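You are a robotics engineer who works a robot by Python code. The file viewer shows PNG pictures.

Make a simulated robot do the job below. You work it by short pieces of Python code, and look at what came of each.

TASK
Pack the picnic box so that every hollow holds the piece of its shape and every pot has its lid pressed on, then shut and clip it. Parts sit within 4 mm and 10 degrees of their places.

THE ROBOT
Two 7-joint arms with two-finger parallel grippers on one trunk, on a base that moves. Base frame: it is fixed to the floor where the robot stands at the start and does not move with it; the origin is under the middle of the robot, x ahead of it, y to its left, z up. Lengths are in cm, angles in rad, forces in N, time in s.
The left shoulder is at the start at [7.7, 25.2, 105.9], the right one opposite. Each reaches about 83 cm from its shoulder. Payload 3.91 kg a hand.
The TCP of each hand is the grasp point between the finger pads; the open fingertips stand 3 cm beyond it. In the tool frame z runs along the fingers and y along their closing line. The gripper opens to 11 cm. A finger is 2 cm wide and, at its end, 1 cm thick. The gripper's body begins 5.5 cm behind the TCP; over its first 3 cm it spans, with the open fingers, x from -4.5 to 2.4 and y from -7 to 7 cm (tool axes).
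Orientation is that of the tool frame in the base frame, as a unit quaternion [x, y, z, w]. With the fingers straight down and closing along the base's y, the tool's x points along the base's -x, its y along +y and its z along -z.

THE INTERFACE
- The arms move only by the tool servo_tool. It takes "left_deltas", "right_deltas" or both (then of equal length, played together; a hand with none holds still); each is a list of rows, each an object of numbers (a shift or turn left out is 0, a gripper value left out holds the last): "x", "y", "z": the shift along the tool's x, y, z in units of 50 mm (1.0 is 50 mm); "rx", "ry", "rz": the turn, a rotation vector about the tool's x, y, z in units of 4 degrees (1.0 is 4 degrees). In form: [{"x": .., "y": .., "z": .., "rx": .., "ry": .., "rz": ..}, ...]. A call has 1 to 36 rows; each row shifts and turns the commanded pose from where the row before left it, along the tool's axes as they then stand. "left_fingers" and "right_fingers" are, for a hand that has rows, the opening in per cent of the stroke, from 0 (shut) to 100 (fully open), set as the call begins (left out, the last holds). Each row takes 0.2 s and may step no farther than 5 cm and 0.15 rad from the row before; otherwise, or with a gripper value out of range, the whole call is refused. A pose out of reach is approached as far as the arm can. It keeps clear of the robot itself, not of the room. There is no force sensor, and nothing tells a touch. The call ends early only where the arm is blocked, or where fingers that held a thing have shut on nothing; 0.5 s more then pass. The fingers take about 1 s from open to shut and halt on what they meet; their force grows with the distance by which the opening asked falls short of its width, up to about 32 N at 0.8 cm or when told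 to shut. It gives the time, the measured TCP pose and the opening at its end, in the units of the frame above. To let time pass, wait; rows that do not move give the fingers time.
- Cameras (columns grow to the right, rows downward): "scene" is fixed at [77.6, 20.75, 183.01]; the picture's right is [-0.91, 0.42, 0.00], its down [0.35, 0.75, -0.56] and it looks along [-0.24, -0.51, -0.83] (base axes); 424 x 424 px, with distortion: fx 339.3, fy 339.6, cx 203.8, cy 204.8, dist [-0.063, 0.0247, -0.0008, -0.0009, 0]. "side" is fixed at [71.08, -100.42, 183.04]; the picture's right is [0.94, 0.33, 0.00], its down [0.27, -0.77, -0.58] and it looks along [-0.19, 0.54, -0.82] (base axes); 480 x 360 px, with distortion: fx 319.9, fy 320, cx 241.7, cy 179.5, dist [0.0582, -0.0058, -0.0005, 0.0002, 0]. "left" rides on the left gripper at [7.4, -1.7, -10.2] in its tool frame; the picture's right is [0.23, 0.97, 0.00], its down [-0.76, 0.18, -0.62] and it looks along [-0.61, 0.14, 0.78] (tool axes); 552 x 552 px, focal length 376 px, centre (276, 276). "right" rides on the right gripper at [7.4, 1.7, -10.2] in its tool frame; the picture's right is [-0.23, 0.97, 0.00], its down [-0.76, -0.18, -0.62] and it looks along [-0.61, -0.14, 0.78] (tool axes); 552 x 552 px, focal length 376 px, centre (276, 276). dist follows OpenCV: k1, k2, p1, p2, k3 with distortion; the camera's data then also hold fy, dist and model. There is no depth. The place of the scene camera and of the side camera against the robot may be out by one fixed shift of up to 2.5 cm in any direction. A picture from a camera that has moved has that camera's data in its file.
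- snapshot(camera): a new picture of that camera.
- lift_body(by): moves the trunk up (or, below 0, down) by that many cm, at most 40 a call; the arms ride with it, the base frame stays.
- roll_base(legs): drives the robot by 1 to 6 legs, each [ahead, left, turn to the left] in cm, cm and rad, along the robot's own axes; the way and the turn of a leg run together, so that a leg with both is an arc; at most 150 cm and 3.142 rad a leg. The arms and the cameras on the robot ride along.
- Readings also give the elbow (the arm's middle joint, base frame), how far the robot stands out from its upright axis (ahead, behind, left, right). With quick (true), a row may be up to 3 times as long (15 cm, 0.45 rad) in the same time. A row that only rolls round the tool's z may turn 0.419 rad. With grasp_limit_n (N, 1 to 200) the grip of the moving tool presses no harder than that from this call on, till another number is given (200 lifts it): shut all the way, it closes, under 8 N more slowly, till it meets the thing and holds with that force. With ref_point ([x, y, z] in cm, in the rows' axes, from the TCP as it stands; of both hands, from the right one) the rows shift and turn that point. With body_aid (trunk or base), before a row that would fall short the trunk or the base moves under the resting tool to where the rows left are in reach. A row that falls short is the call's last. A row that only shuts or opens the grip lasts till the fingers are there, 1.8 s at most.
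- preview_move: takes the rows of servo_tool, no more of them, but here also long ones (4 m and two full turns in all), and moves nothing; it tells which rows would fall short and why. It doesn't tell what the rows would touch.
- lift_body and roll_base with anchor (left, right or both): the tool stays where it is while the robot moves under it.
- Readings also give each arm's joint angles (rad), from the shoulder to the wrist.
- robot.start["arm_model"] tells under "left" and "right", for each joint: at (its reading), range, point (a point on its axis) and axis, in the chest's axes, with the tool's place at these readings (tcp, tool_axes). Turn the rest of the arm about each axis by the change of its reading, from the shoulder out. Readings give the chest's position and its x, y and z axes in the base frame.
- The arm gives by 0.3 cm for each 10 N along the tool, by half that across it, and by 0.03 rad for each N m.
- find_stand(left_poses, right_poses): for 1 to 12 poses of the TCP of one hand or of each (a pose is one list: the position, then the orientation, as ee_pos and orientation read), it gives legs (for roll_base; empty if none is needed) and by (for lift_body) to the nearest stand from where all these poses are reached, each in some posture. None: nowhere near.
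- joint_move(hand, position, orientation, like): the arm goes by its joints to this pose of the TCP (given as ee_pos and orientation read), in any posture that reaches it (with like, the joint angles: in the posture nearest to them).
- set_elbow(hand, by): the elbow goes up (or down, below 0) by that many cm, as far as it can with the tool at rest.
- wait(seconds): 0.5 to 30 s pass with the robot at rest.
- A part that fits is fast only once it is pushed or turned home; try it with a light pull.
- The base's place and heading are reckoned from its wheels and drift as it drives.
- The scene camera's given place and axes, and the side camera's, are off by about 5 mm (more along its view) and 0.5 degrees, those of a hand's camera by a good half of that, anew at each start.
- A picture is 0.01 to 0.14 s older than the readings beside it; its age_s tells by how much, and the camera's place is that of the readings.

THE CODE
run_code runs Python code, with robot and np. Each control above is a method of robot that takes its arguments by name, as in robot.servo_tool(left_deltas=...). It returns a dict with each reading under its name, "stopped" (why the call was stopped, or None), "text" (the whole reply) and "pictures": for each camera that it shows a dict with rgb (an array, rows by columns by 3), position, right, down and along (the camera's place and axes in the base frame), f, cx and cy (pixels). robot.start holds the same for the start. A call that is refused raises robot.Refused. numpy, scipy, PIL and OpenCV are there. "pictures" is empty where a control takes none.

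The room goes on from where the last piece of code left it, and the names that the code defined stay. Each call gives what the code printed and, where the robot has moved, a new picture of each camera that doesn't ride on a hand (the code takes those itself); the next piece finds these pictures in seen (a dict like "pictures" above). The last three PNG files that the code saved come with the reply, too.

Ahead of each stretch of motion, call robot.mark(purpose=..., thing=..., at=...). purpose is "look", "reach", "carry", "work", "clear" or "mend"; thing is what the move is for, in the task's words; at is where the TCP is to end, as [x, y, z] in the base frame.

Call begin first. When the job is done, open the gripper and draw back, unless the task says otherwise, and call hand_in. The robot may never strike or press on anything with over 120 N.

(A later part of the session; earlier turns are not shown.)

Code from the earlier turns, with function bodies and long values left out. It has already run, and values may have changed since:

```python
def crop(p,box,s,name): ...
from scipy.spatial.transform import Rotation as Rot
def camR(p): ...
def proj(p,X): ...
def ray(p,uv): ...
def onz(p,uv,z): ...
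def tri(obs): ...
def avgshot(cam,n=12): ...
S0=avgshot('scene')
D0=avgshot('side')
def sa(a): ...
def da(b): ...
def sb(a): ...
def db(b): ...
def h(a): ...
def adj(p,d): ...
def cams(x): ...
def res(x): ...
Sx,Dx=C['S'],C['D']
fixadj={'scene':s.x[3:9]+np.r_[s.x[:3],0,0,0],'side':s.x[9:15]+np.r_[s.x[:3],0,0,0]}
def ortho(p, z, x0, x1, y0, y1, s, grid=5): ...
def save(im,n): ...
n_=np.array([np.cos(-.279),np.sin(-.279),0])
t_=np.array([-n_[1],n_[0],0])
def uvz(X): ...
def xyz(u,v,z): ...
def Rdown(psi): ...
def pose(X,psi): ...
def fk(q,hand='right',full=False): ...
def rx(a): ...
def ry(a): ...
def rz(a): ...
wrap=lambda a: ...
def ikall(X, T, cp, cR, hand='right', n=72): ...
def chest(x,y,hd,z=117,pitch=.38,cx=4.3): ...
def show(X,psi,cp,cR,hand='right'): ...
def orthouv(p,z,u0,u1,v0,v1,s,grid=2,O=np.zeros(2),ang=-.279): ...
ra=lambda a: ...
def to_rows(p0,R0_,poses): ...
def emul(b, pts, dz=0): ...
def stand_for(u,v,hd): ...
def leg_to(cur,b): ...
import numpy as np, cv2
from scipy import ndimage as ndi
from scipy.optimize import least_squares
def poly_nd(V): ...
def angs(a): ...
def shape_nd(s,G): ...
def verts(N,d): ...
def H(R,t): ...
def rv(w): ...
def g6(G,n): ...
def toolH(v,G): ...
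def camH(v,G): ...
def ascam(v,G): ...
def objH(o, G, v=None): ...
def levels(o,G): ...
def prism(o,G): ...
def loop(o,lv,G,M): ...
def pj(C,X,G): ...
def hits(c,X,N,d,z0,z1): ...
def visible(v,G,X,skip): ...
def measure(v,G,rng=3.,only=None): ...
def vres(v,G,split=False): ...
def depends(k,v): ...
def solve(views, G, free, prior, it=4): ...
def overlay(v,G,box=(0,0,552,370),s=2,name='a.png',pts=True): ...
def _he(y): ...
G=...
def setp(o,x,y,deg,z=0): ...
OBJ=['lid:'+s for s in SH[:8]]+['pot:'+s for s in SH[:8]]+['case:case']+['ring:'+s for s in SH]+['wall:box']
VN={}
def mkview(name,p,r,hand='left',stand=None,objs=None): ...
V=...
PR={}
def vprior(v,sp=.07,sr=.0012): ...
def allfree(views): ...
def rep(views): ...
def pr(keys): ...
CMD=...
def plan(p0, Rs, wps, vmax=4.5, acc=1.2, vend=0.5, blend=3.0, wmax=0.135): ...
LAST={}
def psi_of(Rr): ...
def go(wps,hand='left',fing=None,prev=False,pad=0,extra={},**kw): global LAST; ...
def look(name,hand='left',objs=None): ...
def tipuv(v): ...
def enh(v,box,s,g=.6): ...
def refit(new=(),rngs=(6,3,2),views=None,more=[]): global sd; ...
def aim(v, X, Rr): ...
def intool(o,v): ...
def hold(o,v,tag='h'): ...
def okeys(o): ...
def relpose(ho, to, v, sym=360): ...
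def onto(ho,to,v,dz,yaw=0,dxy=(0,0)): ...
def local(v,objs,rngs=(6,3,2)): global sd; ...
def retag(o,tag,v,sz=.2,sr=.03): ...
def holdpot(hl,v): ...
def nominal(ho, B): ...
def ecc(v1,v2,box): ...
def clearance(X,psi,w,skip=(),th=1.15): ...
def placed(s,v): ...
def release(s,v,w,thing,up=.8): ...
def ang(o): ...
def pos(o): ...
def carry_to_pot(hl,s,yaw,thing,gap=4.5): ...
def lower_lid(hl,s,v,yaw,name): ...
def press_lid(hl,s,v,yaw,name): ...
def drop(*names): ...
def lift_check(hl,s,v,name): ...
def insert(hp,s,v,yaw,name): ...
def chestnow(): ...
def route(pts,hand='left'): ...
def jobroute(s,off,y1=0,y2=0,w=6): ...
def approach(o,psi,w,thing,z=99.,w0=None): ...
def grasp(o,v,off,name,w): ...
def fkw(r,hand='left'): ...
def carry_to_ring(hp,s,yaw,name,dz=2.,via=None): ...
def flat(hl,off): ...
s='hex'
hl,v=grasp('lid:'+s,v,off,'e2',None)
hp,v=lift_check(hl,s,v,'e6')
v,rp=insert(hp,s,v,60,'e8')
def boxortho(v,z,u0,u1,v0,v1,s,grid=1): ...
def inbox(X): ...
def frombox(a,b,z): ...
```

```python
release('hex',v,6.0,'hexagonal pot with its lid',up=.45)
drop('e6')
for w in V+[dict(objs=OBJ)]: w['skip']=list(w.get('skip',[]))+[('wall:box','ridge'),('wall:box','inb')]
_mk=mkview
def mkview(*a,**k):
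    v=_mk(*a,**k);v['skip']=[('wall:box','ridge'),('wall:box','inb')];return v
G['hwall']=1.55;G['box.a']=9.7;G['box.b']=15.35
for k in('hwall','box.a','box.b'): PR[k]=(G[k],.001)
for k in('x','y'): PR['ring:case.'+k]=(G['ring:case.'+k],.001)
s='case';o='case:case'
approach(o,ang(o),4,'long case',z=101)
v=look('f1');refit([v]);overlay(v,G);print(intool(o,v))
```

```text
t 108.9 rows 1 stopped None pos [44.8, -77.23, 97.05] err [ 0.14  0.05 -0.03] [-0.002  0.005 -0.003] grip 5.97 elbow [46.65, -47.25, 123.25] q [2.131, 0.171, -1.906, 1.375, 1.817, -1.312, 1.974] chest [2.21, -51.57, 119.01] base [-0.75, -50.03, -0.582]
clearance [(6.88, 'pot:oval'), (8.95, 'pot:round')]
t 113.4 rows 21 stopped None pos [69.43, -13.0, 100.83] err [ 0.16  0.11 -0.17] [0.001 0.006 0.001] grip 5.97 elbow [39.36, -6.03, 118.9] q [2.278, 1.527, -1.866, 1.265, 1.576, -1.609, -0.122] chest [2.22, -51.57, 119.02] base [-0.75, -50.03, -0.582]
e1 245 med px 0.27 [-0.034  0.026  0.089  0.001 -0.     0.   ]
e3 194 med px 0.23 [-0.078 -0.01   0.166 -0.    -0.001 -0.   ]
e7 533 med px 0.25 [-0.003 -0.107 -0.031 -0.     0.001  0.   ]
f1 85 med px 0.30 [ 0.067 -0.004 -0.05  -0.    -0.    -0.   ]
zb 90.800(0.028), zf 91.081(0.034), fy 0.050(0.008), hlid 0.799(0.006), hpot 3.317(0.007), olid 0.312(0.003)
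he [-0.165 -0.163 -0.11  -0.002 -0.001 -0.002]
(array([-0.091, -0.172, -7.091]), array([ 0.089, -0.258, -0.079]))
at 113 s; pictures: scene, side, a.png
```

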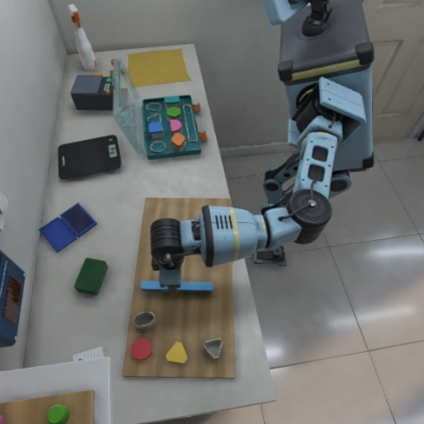

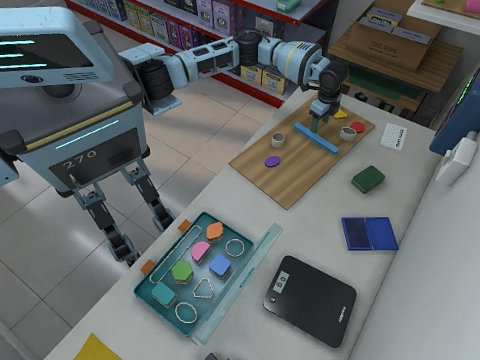

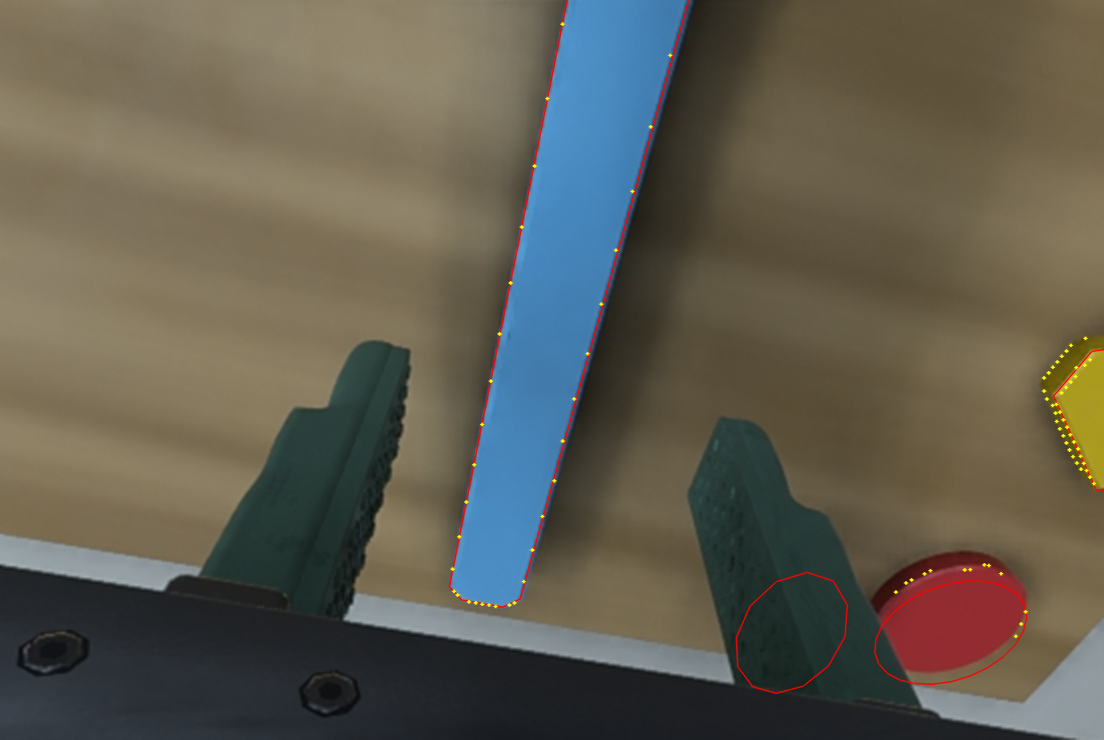

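```python
X=onz(ascam(v,G),(476,308.5),G['zb']+.8)[0];print(X,pos('lid:round'));G['lid:round.x'],G['lid:round.y']=X[:2]
refit([v]);overlay(v,G);print(intool(o,v))
cg=g6(G,o)
for n in['a2','e1','a7','a1','f1']: print(n,(camH(VN[n],G)[:3,3]-pos(o))@rz(cg[5]))
save(np.hstack([orthouv(ascam(VN[n],G),G['zb']+1.8,-11,11,-2.5,2.5,55,1,cg[:2],cg[5]) for n in['a2','e1','a7','a1','f1']]),'b.png')
```

```text
[83.272 -1.467 91.6  ] [84.225 -1.457 90.8  ]
e1 248 med px 0.28 [-0.038  0.025  0.091  0.001 -0.001  0.   ]
e3 194 med px 0.22 [-0.078 -0.01   0.167 -0.    -0.001 -0.   ]
e7 539 med px 0.25 [-0.002 -0.11  -0.03   0.     0.001  0.   ]
f1 112 med px 0.26 [ 0.075  0.002 -0.06  -0.     0.    -0.   ]
zb 90.803(0.028), zf 91.080(0.034), fy 0.050(0.008), hlid 0.800(0.006), hpot 3.317(0.007), olid 0.312(0.003)
he [-0.164 -0.164 -0.111 -0.002 -0.001 -0.002]
(array([-0.094, -0.177, -7.079]), array([ 0.102, -0.277, -0.058]))
a2 [ -6.303 -11.57   13.404]
e1 [-11.786   6.084  18.523]
a7 [-17.505   2.1    17.914]
a1 [ -6.455 -11.305  20.461]
f1 [-7.002 -1.638 20.447]
at 113 s; pictures: a.png, b.png
```

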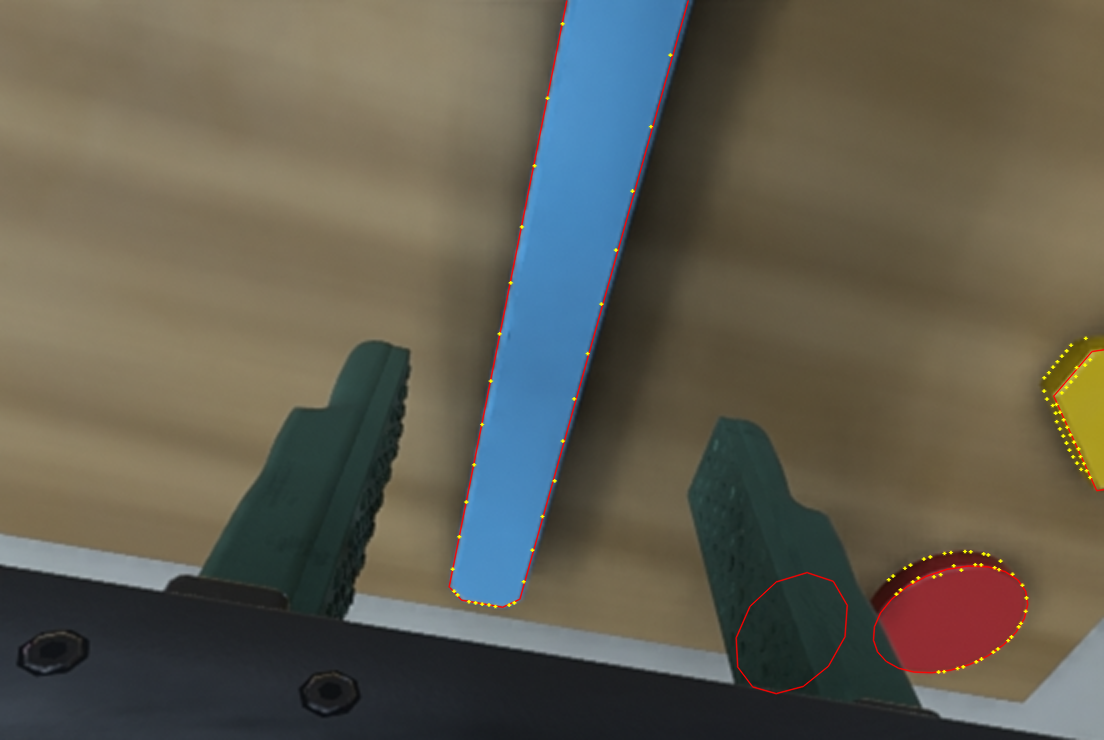

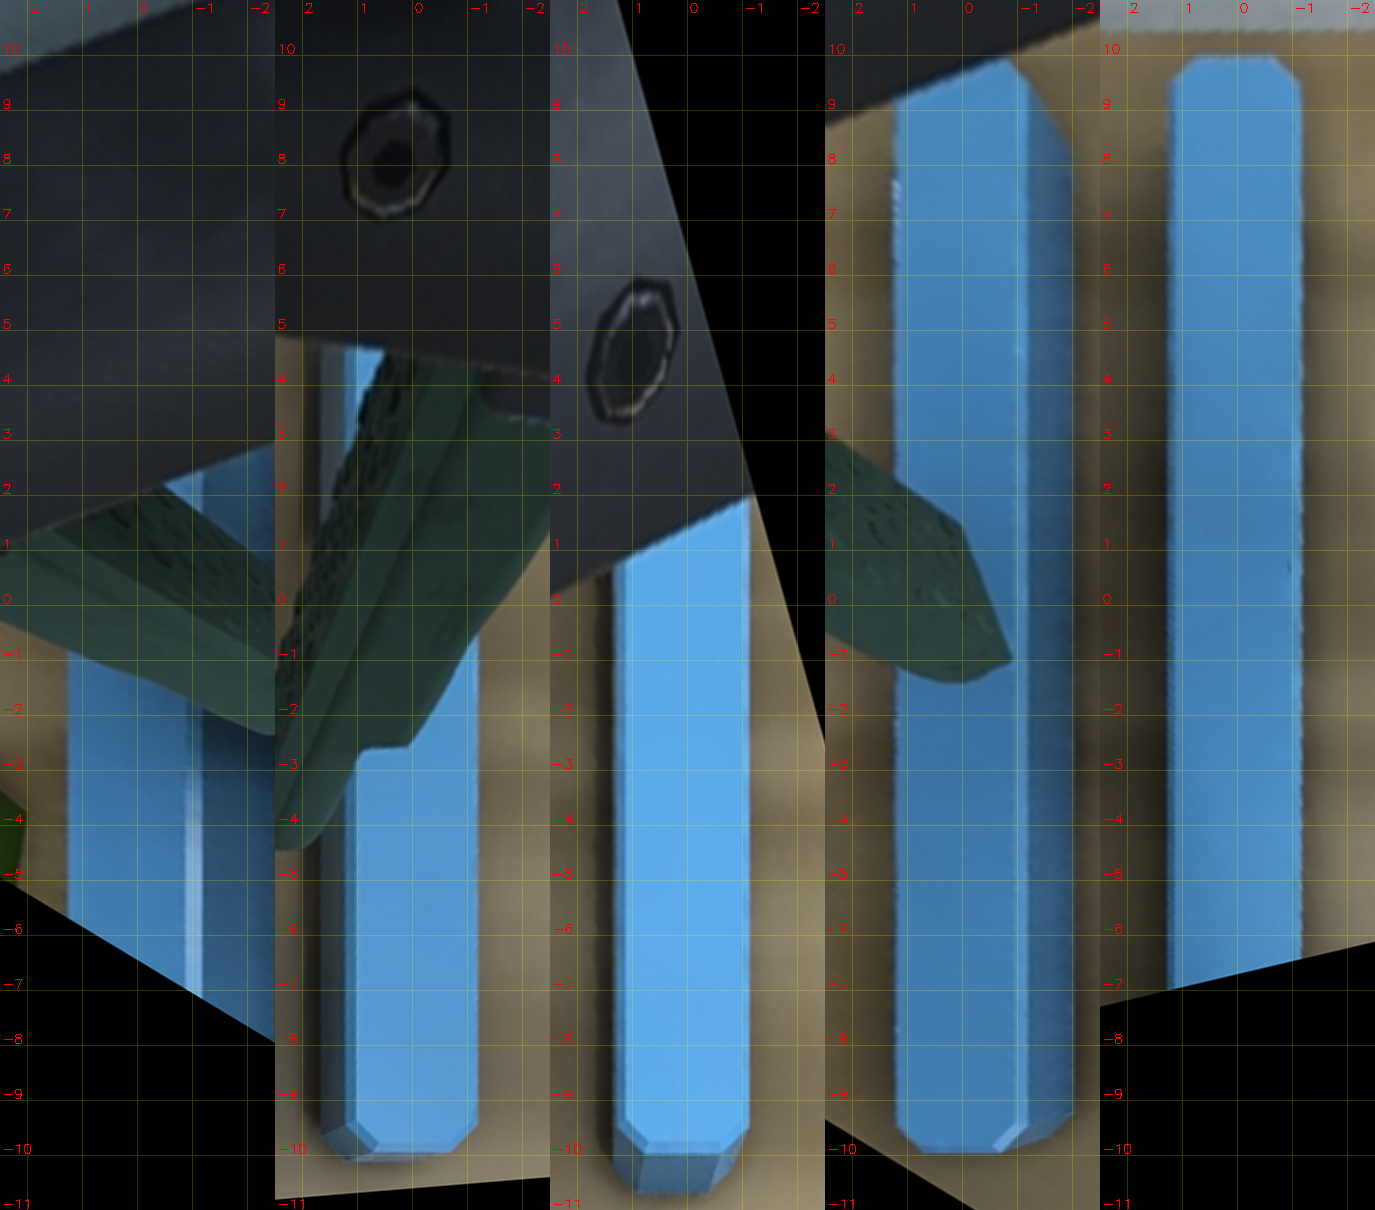

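```python
go([aim(v,np.r_[pos(o)[:2],G['zb']+3+1.33],ang(o))],vend=.3,vmax=1.2,fing=3.6)
v=look('f2');local(v,[]);t,e=intool(o,v);print('case in tool',t,e);overlay(v,G)
assert -1.48<t[2]<-1.1 and np.abs(t[:2]).max()<.3
go([],fing=0);hc=hold(o,v);flat(hc,0);PR[hc+'.x']=(t[0],.01)
v=look('f3');local(v,[hc]);overlay(v,G,name='b.png');print(g6(G,hc),objH(hc,G,v)[:3,3]-pos(o))
```

```text
t 114.9 rows 6 stopped None pos [69.29, -13.15, 95.17] err [ 0.23  0.07 -0.08] [-0.004  0.002  0.002] grip 3.58 elbow [39.46, -6.01, 117.95] q [2.154, 1.529, -1.916, 1.276, 1.623, -1.433, -0.117] chest [2.22, -51.57, 119.03] base [-0.75, -50.03, -0.582]
f2 43 med px 0.25 [ 0.077 -0.001 -0.007 -0.     0.    -0.   ]
case in tool [-0.134  0.029 -1.393] [ 0.13   0.256 -0.079]
t 115.5 rows 1 stopped None pos [69.29, -13.16, 95.18] err [ 0.23  0.06 -0.07] [-0.004  0.002  0.002] grip 2.29 elbow [39.46, -6.01, 117.95] q [2.154, 1.529, -1.916, 1.276, 1.623, -1.433, -0.117] chest [2.22, -51.57, 119.03] base [-0.75, -50.03, -0.582]
f3 42 med px 0.41 [ 0.039 -0.037  0.022 -0.    -0.     0.   ]
[-0.134 -0.    -1.417  0.003 -0.002  0.002] [-0.05  -0.069  0.016]
at 116 s; pictures: scene, side, a.png, b.png
```

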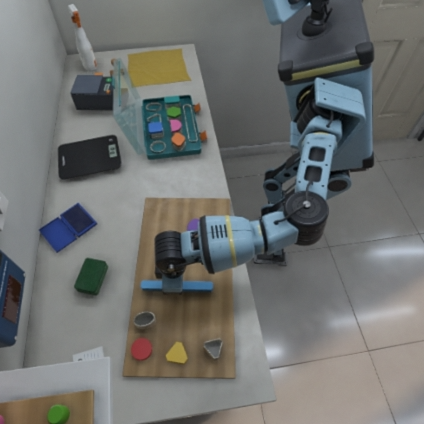

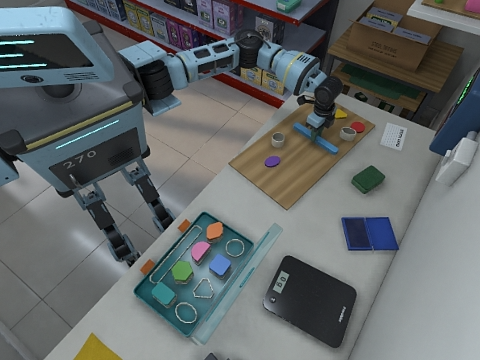

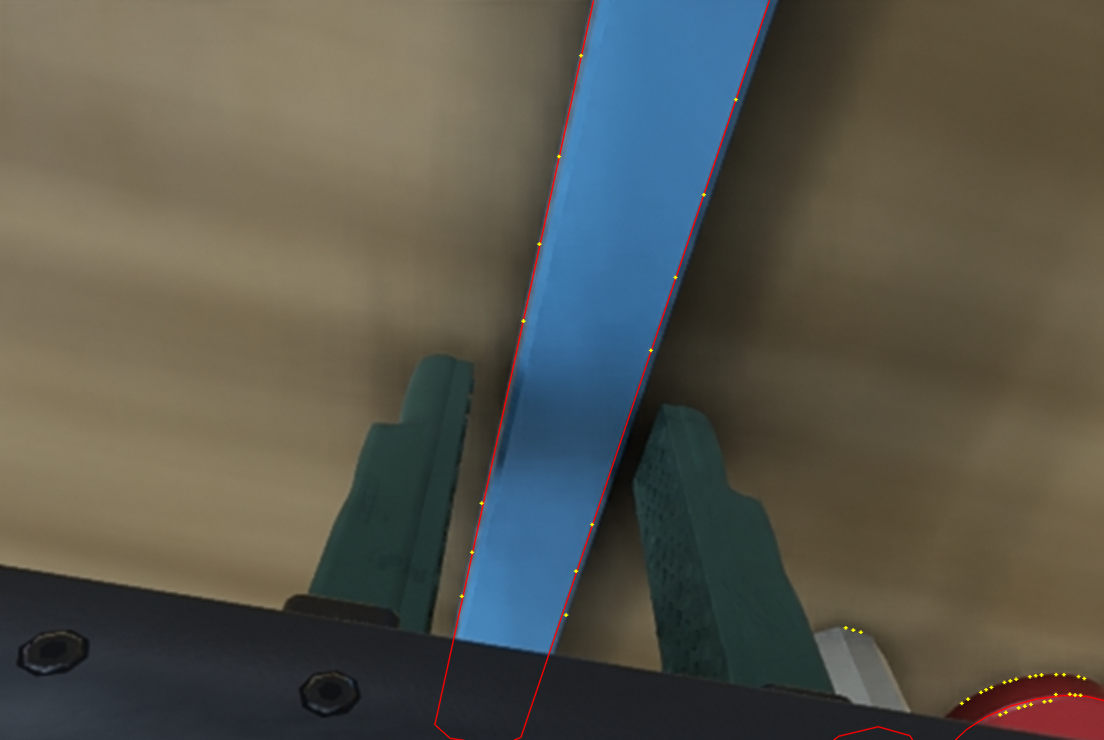

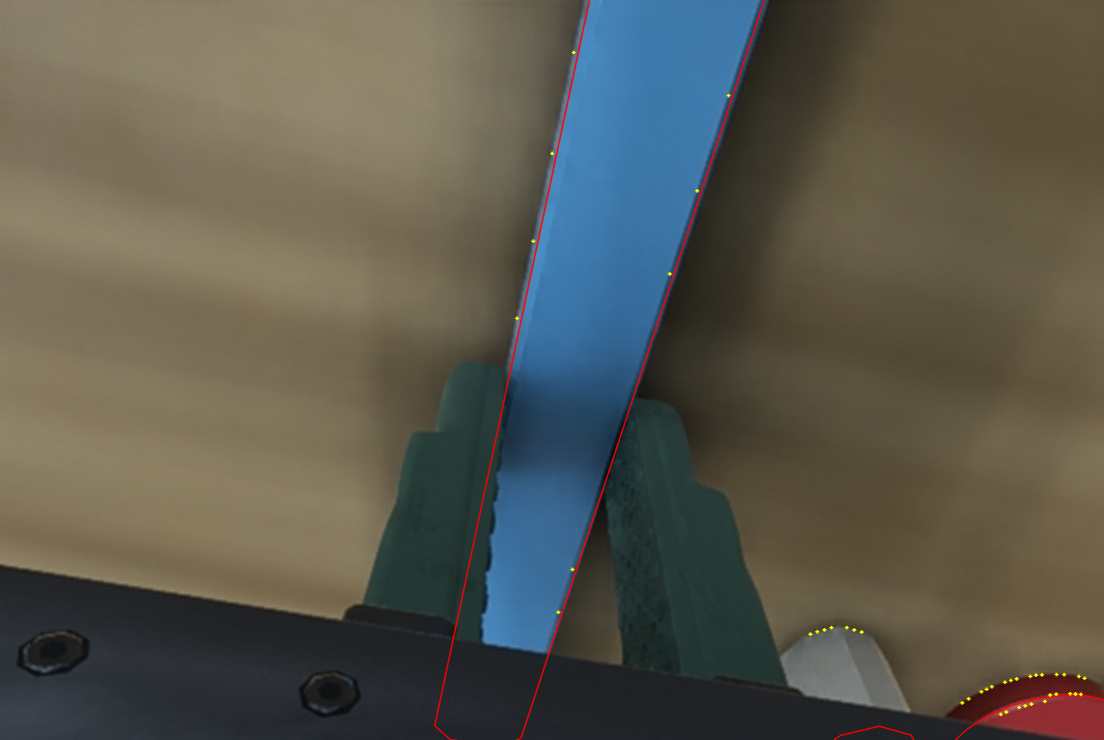

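```python
drop('f2','f3');G[hc+'.x']=-.10;PR[hc+'.x']=(-.10,.01);PR[hc+'.ry']=(0,.003)
X=pos('ring:case');robot.mark(purpose='carry',thing='long case',at=[float(X[0]),float(X[1]),95.7])
v=carry_to_ring(hc,'case',180,'f4');print(g6(G,hc))
D1=avgshot('side',6);crop(D1,(120,200,300,355),6,'b.png')
```

```text
psi -105.5442354482769 [(1.07, 'lid:hex:p'), (1.39, 'pot:hex:p')]
t 120.4 rows 23 stopped None pos [40.56, -72.19, 97.49] err [ 0.21  0.11 -0.01] [0.003 0.002 0.   ] grip 2.28 elbow [48.95, -42.86, 121.47] q [2.079, 0.319, -1.78, 1.7, 1.67, -1.388, 0.101] chest [2.23, -51.57, 119.03] base [-0.75, -50.03, -0.582]
e3 194 med px 0.25 [-0.08  -0.014  0.168 -0.    -0.001 -0.001]
e7 534 med px 0.24 [-0.008 -0.093 -0.029  0.     0.001  0.   ]
f1 113 med px 0.25 [ 0.069  0.007 -0.053 -0.     0.    -0.   ]
f4 453 med px 0.42 [ 0.073  0.002 -0.095 -0.001 -0.001 -0.   ]
zb 90.813(0.027), zf 91.116(0.032), fy 0.055(0.008), hlid 0.818(0.006), hpot 3.320(0.007), olid 0.310(0.003)
he [-0.152 -0.168 -0.123 -0.002 -0.001 -0.002]
(array([0.352, 0.096, 1.882]), array([ -0.  ,   0.1 , 179.92]))
[-0.1    0.016 -1.391 -0.    -0.     0.   ]
at 120 s; pictures: scene, side, a.png, b.png
```

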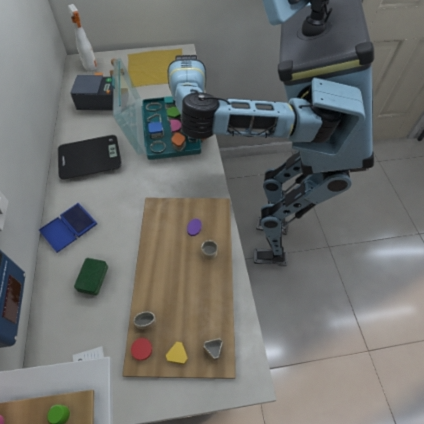

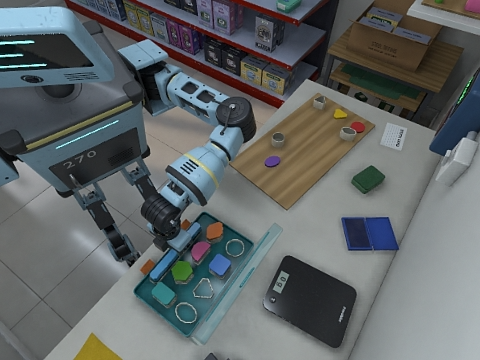

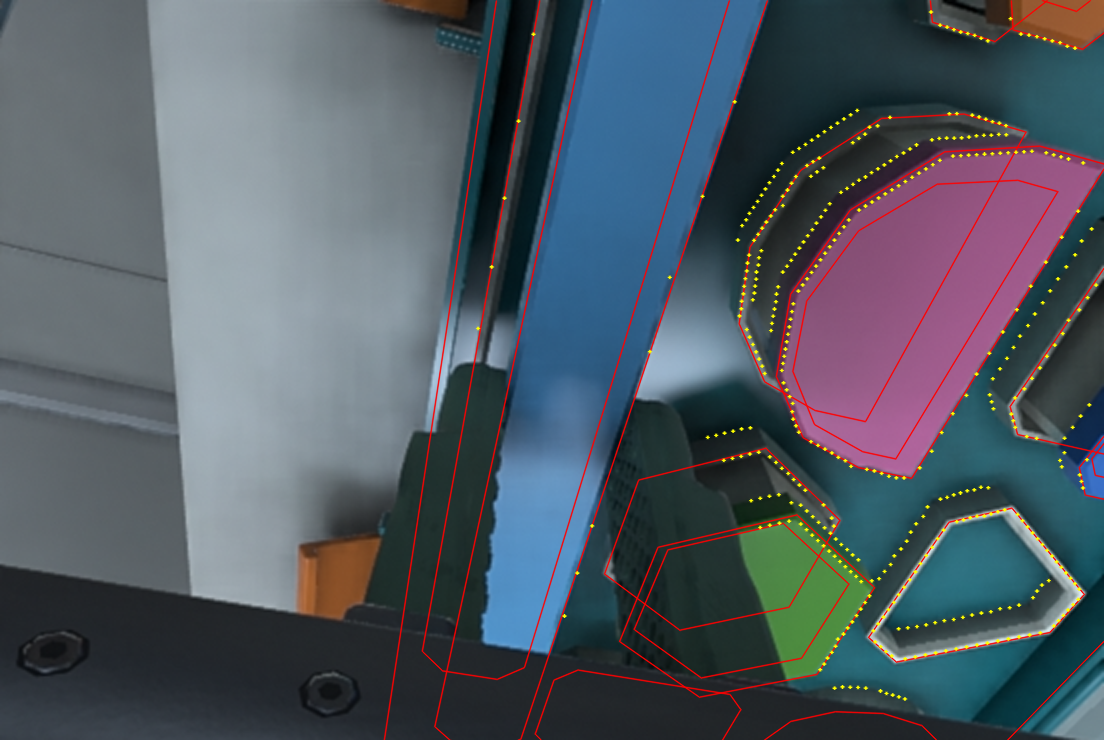

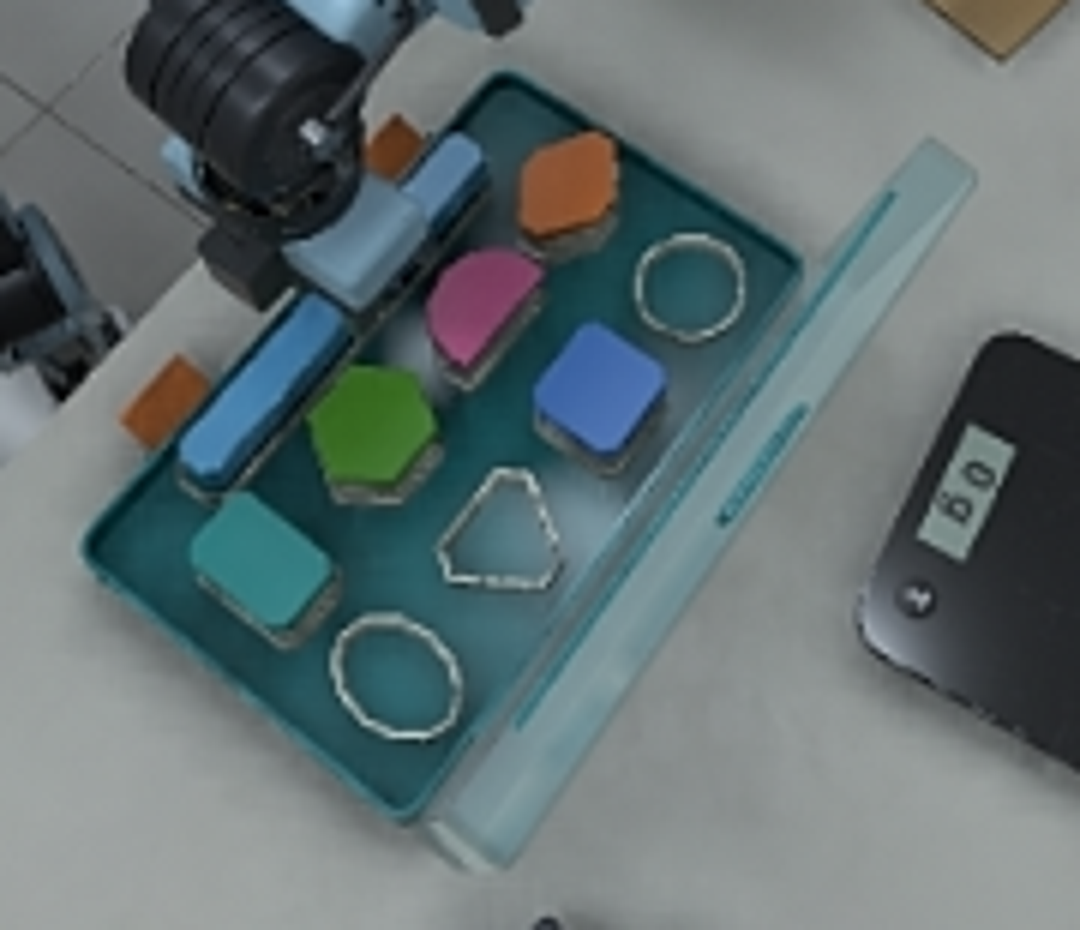

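```python
drop('f4')
go([onto(hc,'ring:case',v,1.15,180)],vmax=.5,vend=.3,acc=.5)
v=look('f5');local(v,[]);rp=relpose(hc,'ring:case',v,180);print(rp);drop('f5')
assert np.linalg.norm(rp[0][:2])<.2 and abs(rp[1][2])<.7
go([onto(hc,'ring:case',v,.8,180),onto(hc,'ring:case',v,.18,180)],vmax=.35,vend=.25,acc=.4,blend=.1)
v=look('f6');local(v,[]);rp=relpose(hc,'ring:case',v,180);print(rp);drop('f6');overlay(v,G)
D1=avgshot('side',6);crop(D1,(120,200,300,355),6,'b.png')
```

```text
t 121.4 rows 3 stopped None pos [40.24, -72.31, 96.76] err [ 0.25  0.08 -0.  ] [ 0.003  0.004 -0.001] grip 2.28 elbow [48.88, -43.26, 121.5] q [2.066, 0.312, -1.787, 1.705, 1.658, -1.377, 0.115] chest [2.22, -51.57, 119.03] base [-0.75, -50.03, -0.582]
f5 406 med px 0.46 [ 0.06   0.017 -0.095 -0.001  0.001 -0.001]
(array([-0.091,  0.012,  1.166]), array([-0.  ,  0.14, -0.07]))
t 122.7 rows 4 stopped None pos [40.37, -72.42, 95.83] err [ 0.3  -0.02  0.05] [ 0.003  0.007 -0.002] grip 2.28 elbow [48.62, -43.15, 120.92] q [2.049, 0.309, -1.794, 1.696, 1.642, -1.367, 0.112] chest [2.22, -51.57, 119.03] base [-0.75, -50.03, -0.582]
f6 355 med px 0.34 [ 0.047  0.019 -0.084  0.    -0.    -0.001]
(array([ 0.009, -0.059,  0.277]), array([ 0.1 ,  0.13, -0.1 ]))
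at 123 s; pictures: scene, side, a.png, b.png
```

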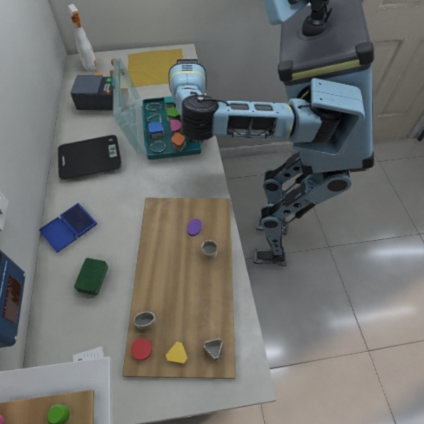

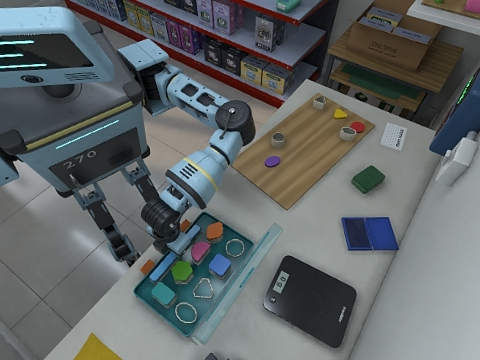

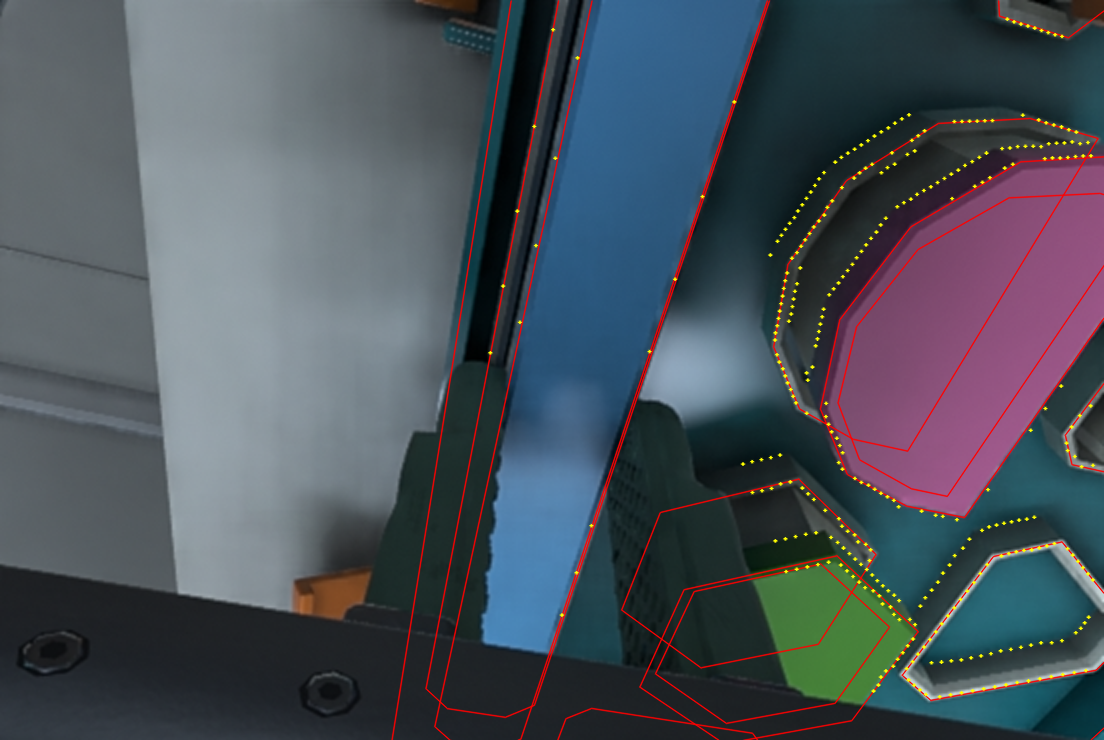

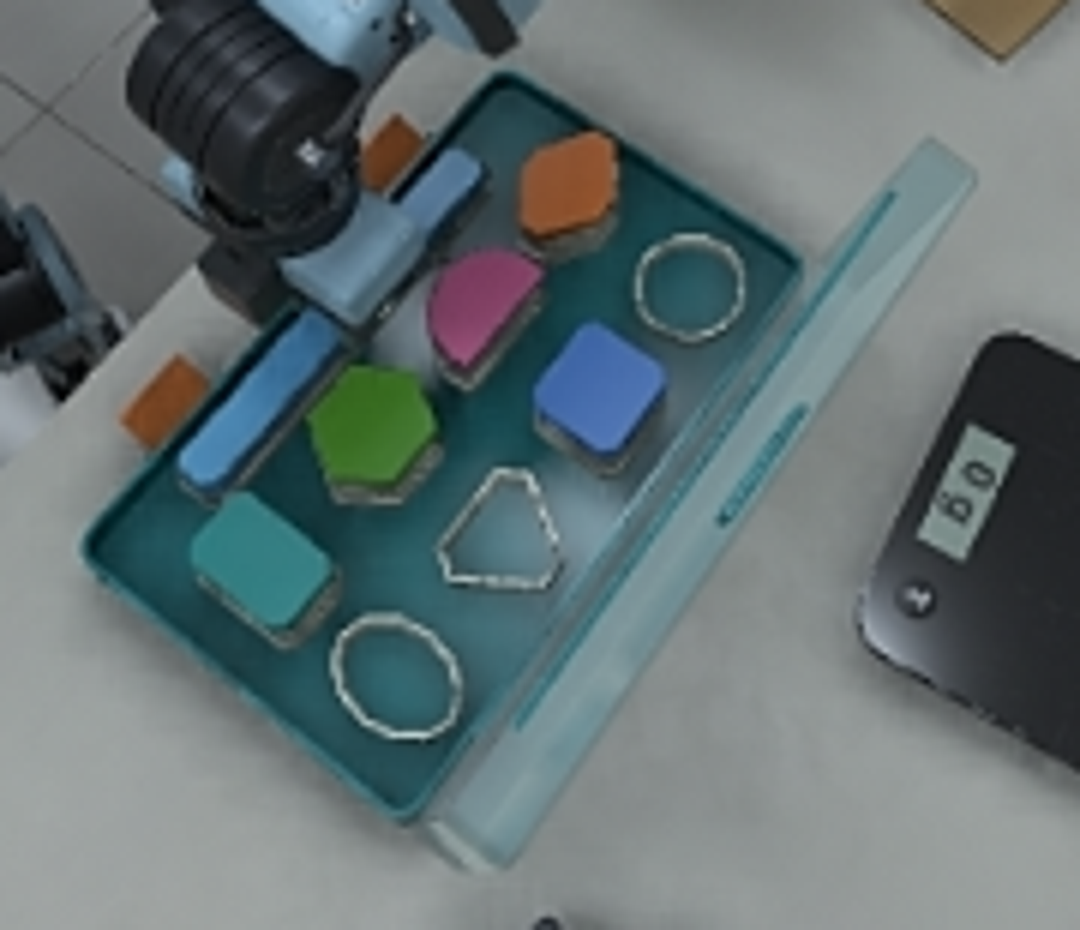

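```python
v6=v
robot.mark(purpose='clear',thing='long case',at=list(map(float,CMD['left'][0])))
go([(CMD['left'][0]+[0,0,-.1],CMD['left'][1])],fing=3.1,pad=1)
placed('case',v);cp_='case:case:p';G[cp_+'.z']=G['zf']-G['zb'];PR[cp_+'.z']=(G[cp_+'.z'],.3)
v=look('f7');local(v,[]);drop('f7');print(toolH(v,G)[:3,3]-toolH(v6,G)[:3,3])
overlay(v,G)
D2=avgshot('side',6)
def prof(v,z,b=(3,6.2)):
    im=boxortho(v,z,-10.5,-5,b[0],b[1],100,0).astype(float).mean(1);return im
for w in(v6,v):
    p_=prof(w,G['zf']+1.83)[:,2];g=np.gradient(ndi.gaussian_filter1d(p_,1));u=-5-(np.arange(len(g))+.5)/100
    from scipy.signal import find_peaks
    k,_=find_peaks(np.abs(g),1.);print([(u[i].round(2),g[i].round(1)) for i in k],inbox(camH(w,G)[:3,3]))
save(np.hstack([cv2.resize(d['rgb'][215:295,140:215],None,fx=8,fy=8,interpolation=cv2.INTER_CUBIC) for d in(D1,D2)]),'b.png')
dv=lambda d:{'sm':d['f32']}
print(ecc(dv(D1),dv(D2),(148,268,160,282)),ecc(dv(D1),dv(D2),(190,223,202,234)),proj(Dx,frombox(-7.5,-9,93))-proj(Dx,frombox(-7.5,-9,93.27)),proj(Dx,frombox(-7.5,9,93))-proj(Dx,frombox(-7.5,9,93.27)))
```

```text
t 123.4 rows 2 stopped None pos [40.2, -72.43, 95.78] err [ 0.13 -0.03  0.1 ] [ 0.     0.007 -0.002] grip 3.11 elbow [48.62, -43.15, 120.92] q [2.049, 0.309, -1.794, 1.698, 1.642, -1.367, 0.113] chest [2.21, -51.57, 119.03] base [-0.75, -50.03, -0.582]
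f7 353 med px 0.38 [ 0.096  0.027 -0.085  0.002  0.    -0.001]
[-0.094  0.013 -0.007]
[(np.float64(-6.16), np.float64(10.7)), (np.float64(-6.28), np.float64(2.1)), (np.float64(-8.44), np.float64(-3.7)), (np.float64(-8.62), np.float64(-2.7)), (np.float64(-8.7), np.float64(-13.7)), (np.float64(-8.78), np.float64(7.3)), (np.float64(-8.9), np.float64(5.4)), (np.float64(-9.07), np.float64(-9.8)), (np.float64(-9.5), np.float64(9.8))] [ -9.242   6.957 106.14 ]
[(np.float64(-6.2), np.float64(12.0)), (np.float64(-8.44), np.float64(-3.9)), (np.float64(-8.6), np.float64(-4.8)), (np.float64(-8.7), np.float64(-11.8)), (np.float64(-8.78), np.float64(6.9)), (np.float64(-8.91), np.float64(6.2)), (np.float64(-9.07), np.float64(-10.2)), (np.float64(-9.5), np.float64(11.2)), (np.float64(-9.86), np.float64(-1.1))] [ -9.329   6.954 106.127]
(0.984, array([0.047, 0.33 ], dtype=float32)) (0.931, array([-0.142,  0.385], dtype=float32)) [[0.209 0.326]] [[0.098 0.403]]
at 123 s; pictures: scene, side, a.png, b.png
```

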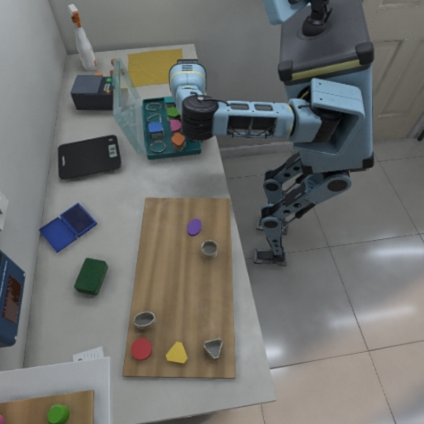

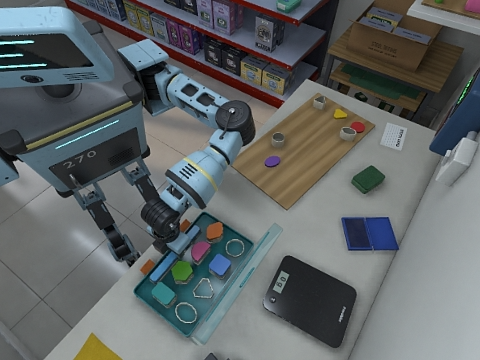

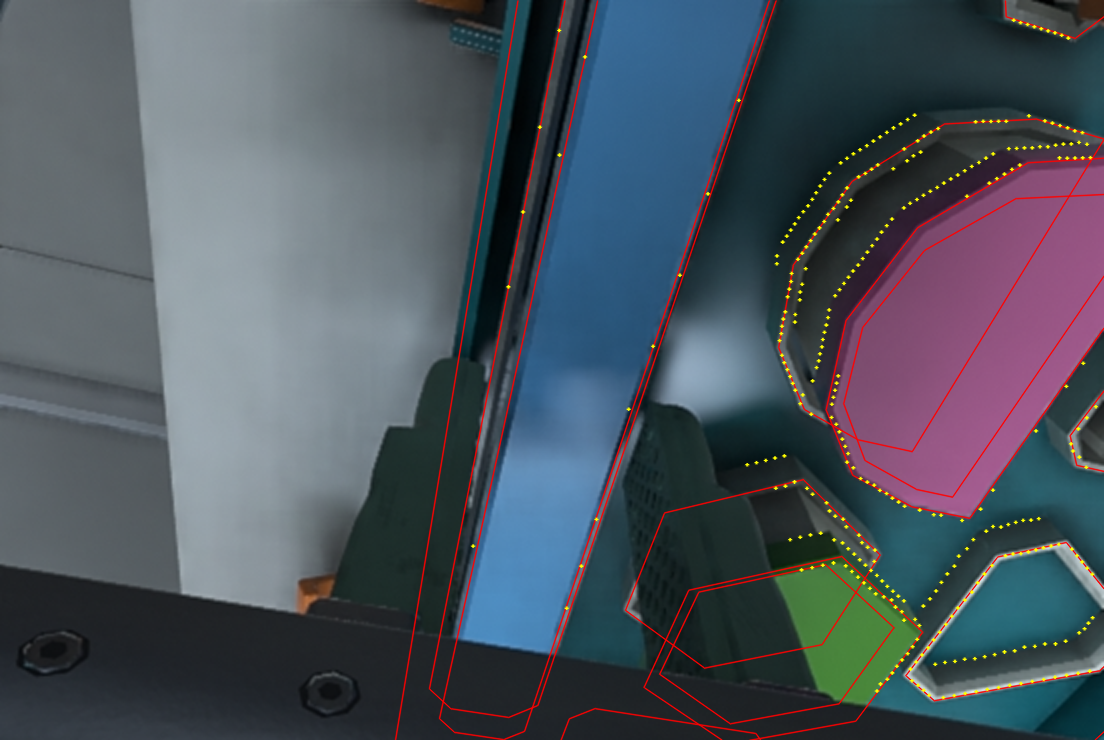

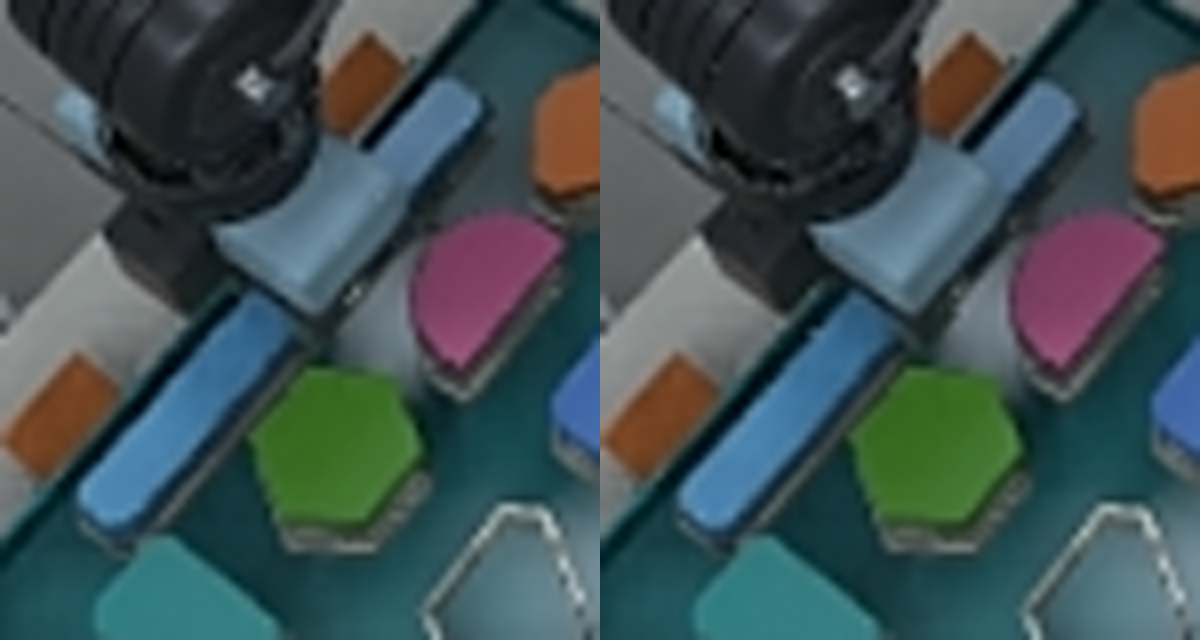

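```python
# register the two fixed cameras to the fitted world by the lids, pots and rings
obsS=[(sa((159,819)),'lid:round',.85),(sa((412,636)),'lid:hex',.85),(sa((349,391)),'lid:square',.85),(sa((227,386)),'lid:diamond',.85),(sa((208,253)),'lid:rect',.85),(sa((422,207)),'lid:oval',.85),(sa((535,90)),'pot:hex',3.3),(sa((545,190)),'pot:rect',3.3),(sa((497,311)),'pot:round',3.3),(sa((555,622)),'pot:square',3.3),(sb((465,770)),'ring:round',1),(sb((453,658)),'ring:square',1),(sb((431,451)),'ring:oval',1),(sb((582,438)),'ring:rect',1),(sb((597,536)),'ring:hex',1),(sb((631,753)),'ring:diamond',1)]
obsD=[(da((580,316)),'lid:hex',.85),(da((493,469)),'lid:square',.85),(da((585,533)),'lid:diamond',.85),(da((522,635)),'lid:rect',.85),(da((315,545)),'lid:oval',.85),(da((150,515)),'pot:hex',3.3),(da((228,446)),'pot:rect',3.3),(da((350,400)),'pot:round',3.3),(da((495,232)),'pot:square',3.3),(db((691,286)),'ring:round',1),(db((602,408)),'ring:square',1),(db((397,676)),'ring:oval',1),(db((270,576)),'ring:rect',1),(db((378,441)),'ring:hex',1),(db((570,205)),'ring:diamond',1)]
FX={}
for nm,p0,obs in[('scene',S0,obsS),('side',D0,obsD)]:
    X=np.array([pos(o_)+[0,0,h_] for _,o_,h_ in obs]);U=np.array([u for u,_,_ in obs])
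    f_=least_squares(lambda d:np.r_[(proj(adj(p0,d),X)-U).ravel()/.3,(d-fixadj[nm])/np.r_[[1]*3,[.01]*3]],fixadj[nm]);FX[nm]=f_.x;print(nm,f_.x,np.abs(f_.fun[:-6]*.3).mean())
Dn=adj(D2,FX['side']);Sn=adj(avgshot('scene',4),FX['scene'])
T=toolH(v,G);Ti=np.linalg.inv(T)
for nm,a in[('blue far corner',(350,328)),('blue far corner2',(418,240)),('blue near',(283,262)),('dark',(198,260)),('dark2',(262,322))]:
    print(nm,[(Ti@np.r_[onz(Dn,db(a),T[2,3]+hh)[0],1])[:3].round(1) for hh in(8,11,14)])
crop(Sn,(130,30,260,170),7,'a.png')
for o_ in OBJ:
    if o_.count(':')==1 and o_[:3] in('lid','pot'): print(o_,pos(o_),uvz(pos(o_)),ang(o_))
print(uvz(chestnow()[0]+chestnow()[1]@np.array([2,25.2,0])))
```

```text
scene [-1.645 -0.122 -0.658  0.001 -0.004  0.012] 0.14679938641409196
side [-1.566 -0.206 -0.675 -0.    -0.013  0.003] 0.1415007204801152
blue far corner [array([-2.6,  5.3, -8. ]), array([ -3.2,   6.5, -11. ]), array([ -3.9,   7.6, -14. ])]
blue far corner2 [array([ 2.2,  5.1, -8. ]), array([  1.3,   6.2, -11. ]), array([  0.5,   7.4, -14. ])]
blue near [array([-2.,  1., -8.]), array([ -2.7,   2.3, -11. ]), array([ -3.3,   3.6, -14. ])]
dark [array([-4. , -2.1, -8. ]), array([ -4.6,  -0.7, -11. ]), array([ -5.2,   0.8, -14. ])]
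dark2 [array([-4.5,  2.1, -8. ]), array([ -5.1,   3.4, -11. ]), array([ -5.6,   4.6, -14. ])]
lid:round [83.522 -1.528 90.813] [80.713 21.533 90.813] 0.0
lid:tri [75.75   3.191 90.813] [71.942 23.928 90.813] -2.421969203137495
lid:oval [ 57.156 -29.014  90.813] [ 62.936 -12.152  90.813] 46.79312779043497
pot:round [ 56.429 -19.409  90.813] [59.593 -3.118 90.813] 0.0
pot:tri [66.963  5.968 90.813] [62.73  24.179 90.813] 79.23296999854236
pot:oval [80.426 -7.682 90.813] [79.432 14.763 90.813] -11.184365872121393
[ 25.641 -25.479 118.286]
at 123 s; pictures: a.png
```

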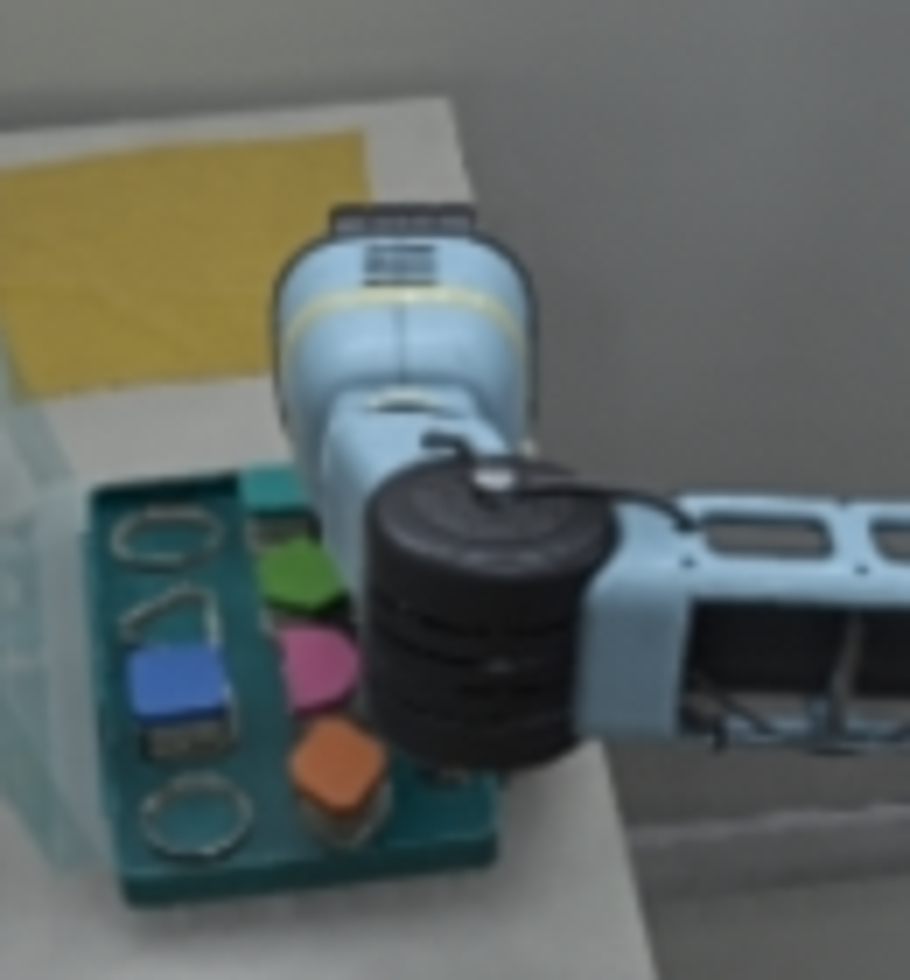

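```python
s='tri';off=30;o='lid:tri';sh=10.9*n_+4.5*t_
ps_=ang(o)+off;gp=pos(o)+.4*rz(np.radians(ps_))[:,1]
print(clearance(gp,ps_,6.3,[o]))
robot.mark(purpose='reach',thing='triangular lid',at=[float(gp[0]),float(gp[1]),94])
c,Rc=CMD['left']
go([(np.r_[c[:2],102.5],Rc),(np.r_[(gp-sh)[:2],102],ps_)],blend=2.,wmax=.145)
v=look('g0');refit([v])
cur=np.array(LAST['robot x, y, heading']);lg=leg_to(cur,cur+sh);print(lg)
def roll(lg):
    global LAST
    b0=np.array(LAST['robot x, y, heading']);r=robot.roll_base(legs=[lg]);b1=np.array(r['robot x, y, heading']);LAST=r;print(r['text'])
    for hd in CMD:
        p_,R_=CMD[hd];CMD[hd]=(rz(b1[2]-b0[2])@(p_-np.r_[b0[:2],0])+np.r_[b1[:2],0],Rot.from_euler('z',b1[2]-b0[2])*R_)
        print(hd,np.array(r[hd+'_ee_pos'])-CMD[hd][0])
roll(lg);STAND='2'
v=look('g1');measure(v,G,10);overlay(v,G);print(uvz(chestnow()[0]+chestnow()[1]@np.array([2,25.2,0])))
```

```text
[(2.74, 'lid:round'), (3.99, 'pot:tri')]
t 128.7 rows 24 stopped None pos [64.15, 2.31, 101.89] err [ 0.3   0.09 -0.11] [-0.004  0.001 -0.007] grip 3.11 elbow [33.81, -2.45, 116.97] q [2.297, 1.737, -1.731, 1.098, 1.44, -1.71, 0.415] chest [2.13, -51.57, 119.17] base [-0.75, -50.03, -0.582]
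e3 194 med px 0.22 [-0.083 -0.008  0.164  0.    -0.001 -0.   ]
e7 543 med px 0.24 [-0.002 -0.112 -0.03  -0.     0.001  0.   ]
f1 113 med px 0.25 [ 0.077  0.012 -0.05  -0.     0.    -0.001]
g0 108 med px 0.21 [ 0.029 -0.098 -0.055  0.     0.     0.   ]
zb 90.805(0.028), zf 91.082(0.034), fy 0.053(0.008), hlid 0.801(0.006), hpot 3.319(0.007), olid 0.313(0.003)
he [-0.157 -0.169 -0.119 -0.002 -0.001 -0.002]
[9.060725407032923, 7.547400552398694, 0.0]
time: 130.6
left_ee_pos: [75.76, 3.53, 101.9]
left_orientation: [-0.235, 0.972, -0.001, 0.0]
left_grip_width: 3.11
left_joint angles: [2.297, 1.737, -1.731, 1.1, 1.44, -1.71, 0.415]
left_elbow: [45.6, -1.29, 116.95]
right_ee_pos: [17.51, -96.99, 132.98]
right_orientation: [0.287, 0.958, 0.0, 0.001]
right_grip_width: 10.99
right_joint angles: [0.337, 2.173, 0.709, 1.792, -0.777, 1.946, -2.524]
right_elbow: [-10.42, -95.79, 138.85]
trunk travel left (down, up): [-44.3, 7.2]
robot x, y, heading: [11.38, -48.4, -0.581]
stands out: [37.1, 28.0, 84.3, 59.6]
chest position: [13.86, -50.28, 119.14]
chest axes: [[0.7762, -0.511, -0.3692], [0.55, 0.8352, 0.0003], [0.3082, -0.2033, 0.9293]]
left [-0.164 -0.386 -0.1  ]
right [-0.423 -0.233  0.002]
[ 36.473 -21.024 118.409]
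at 131 s; pictures: scene, side, a.png
```

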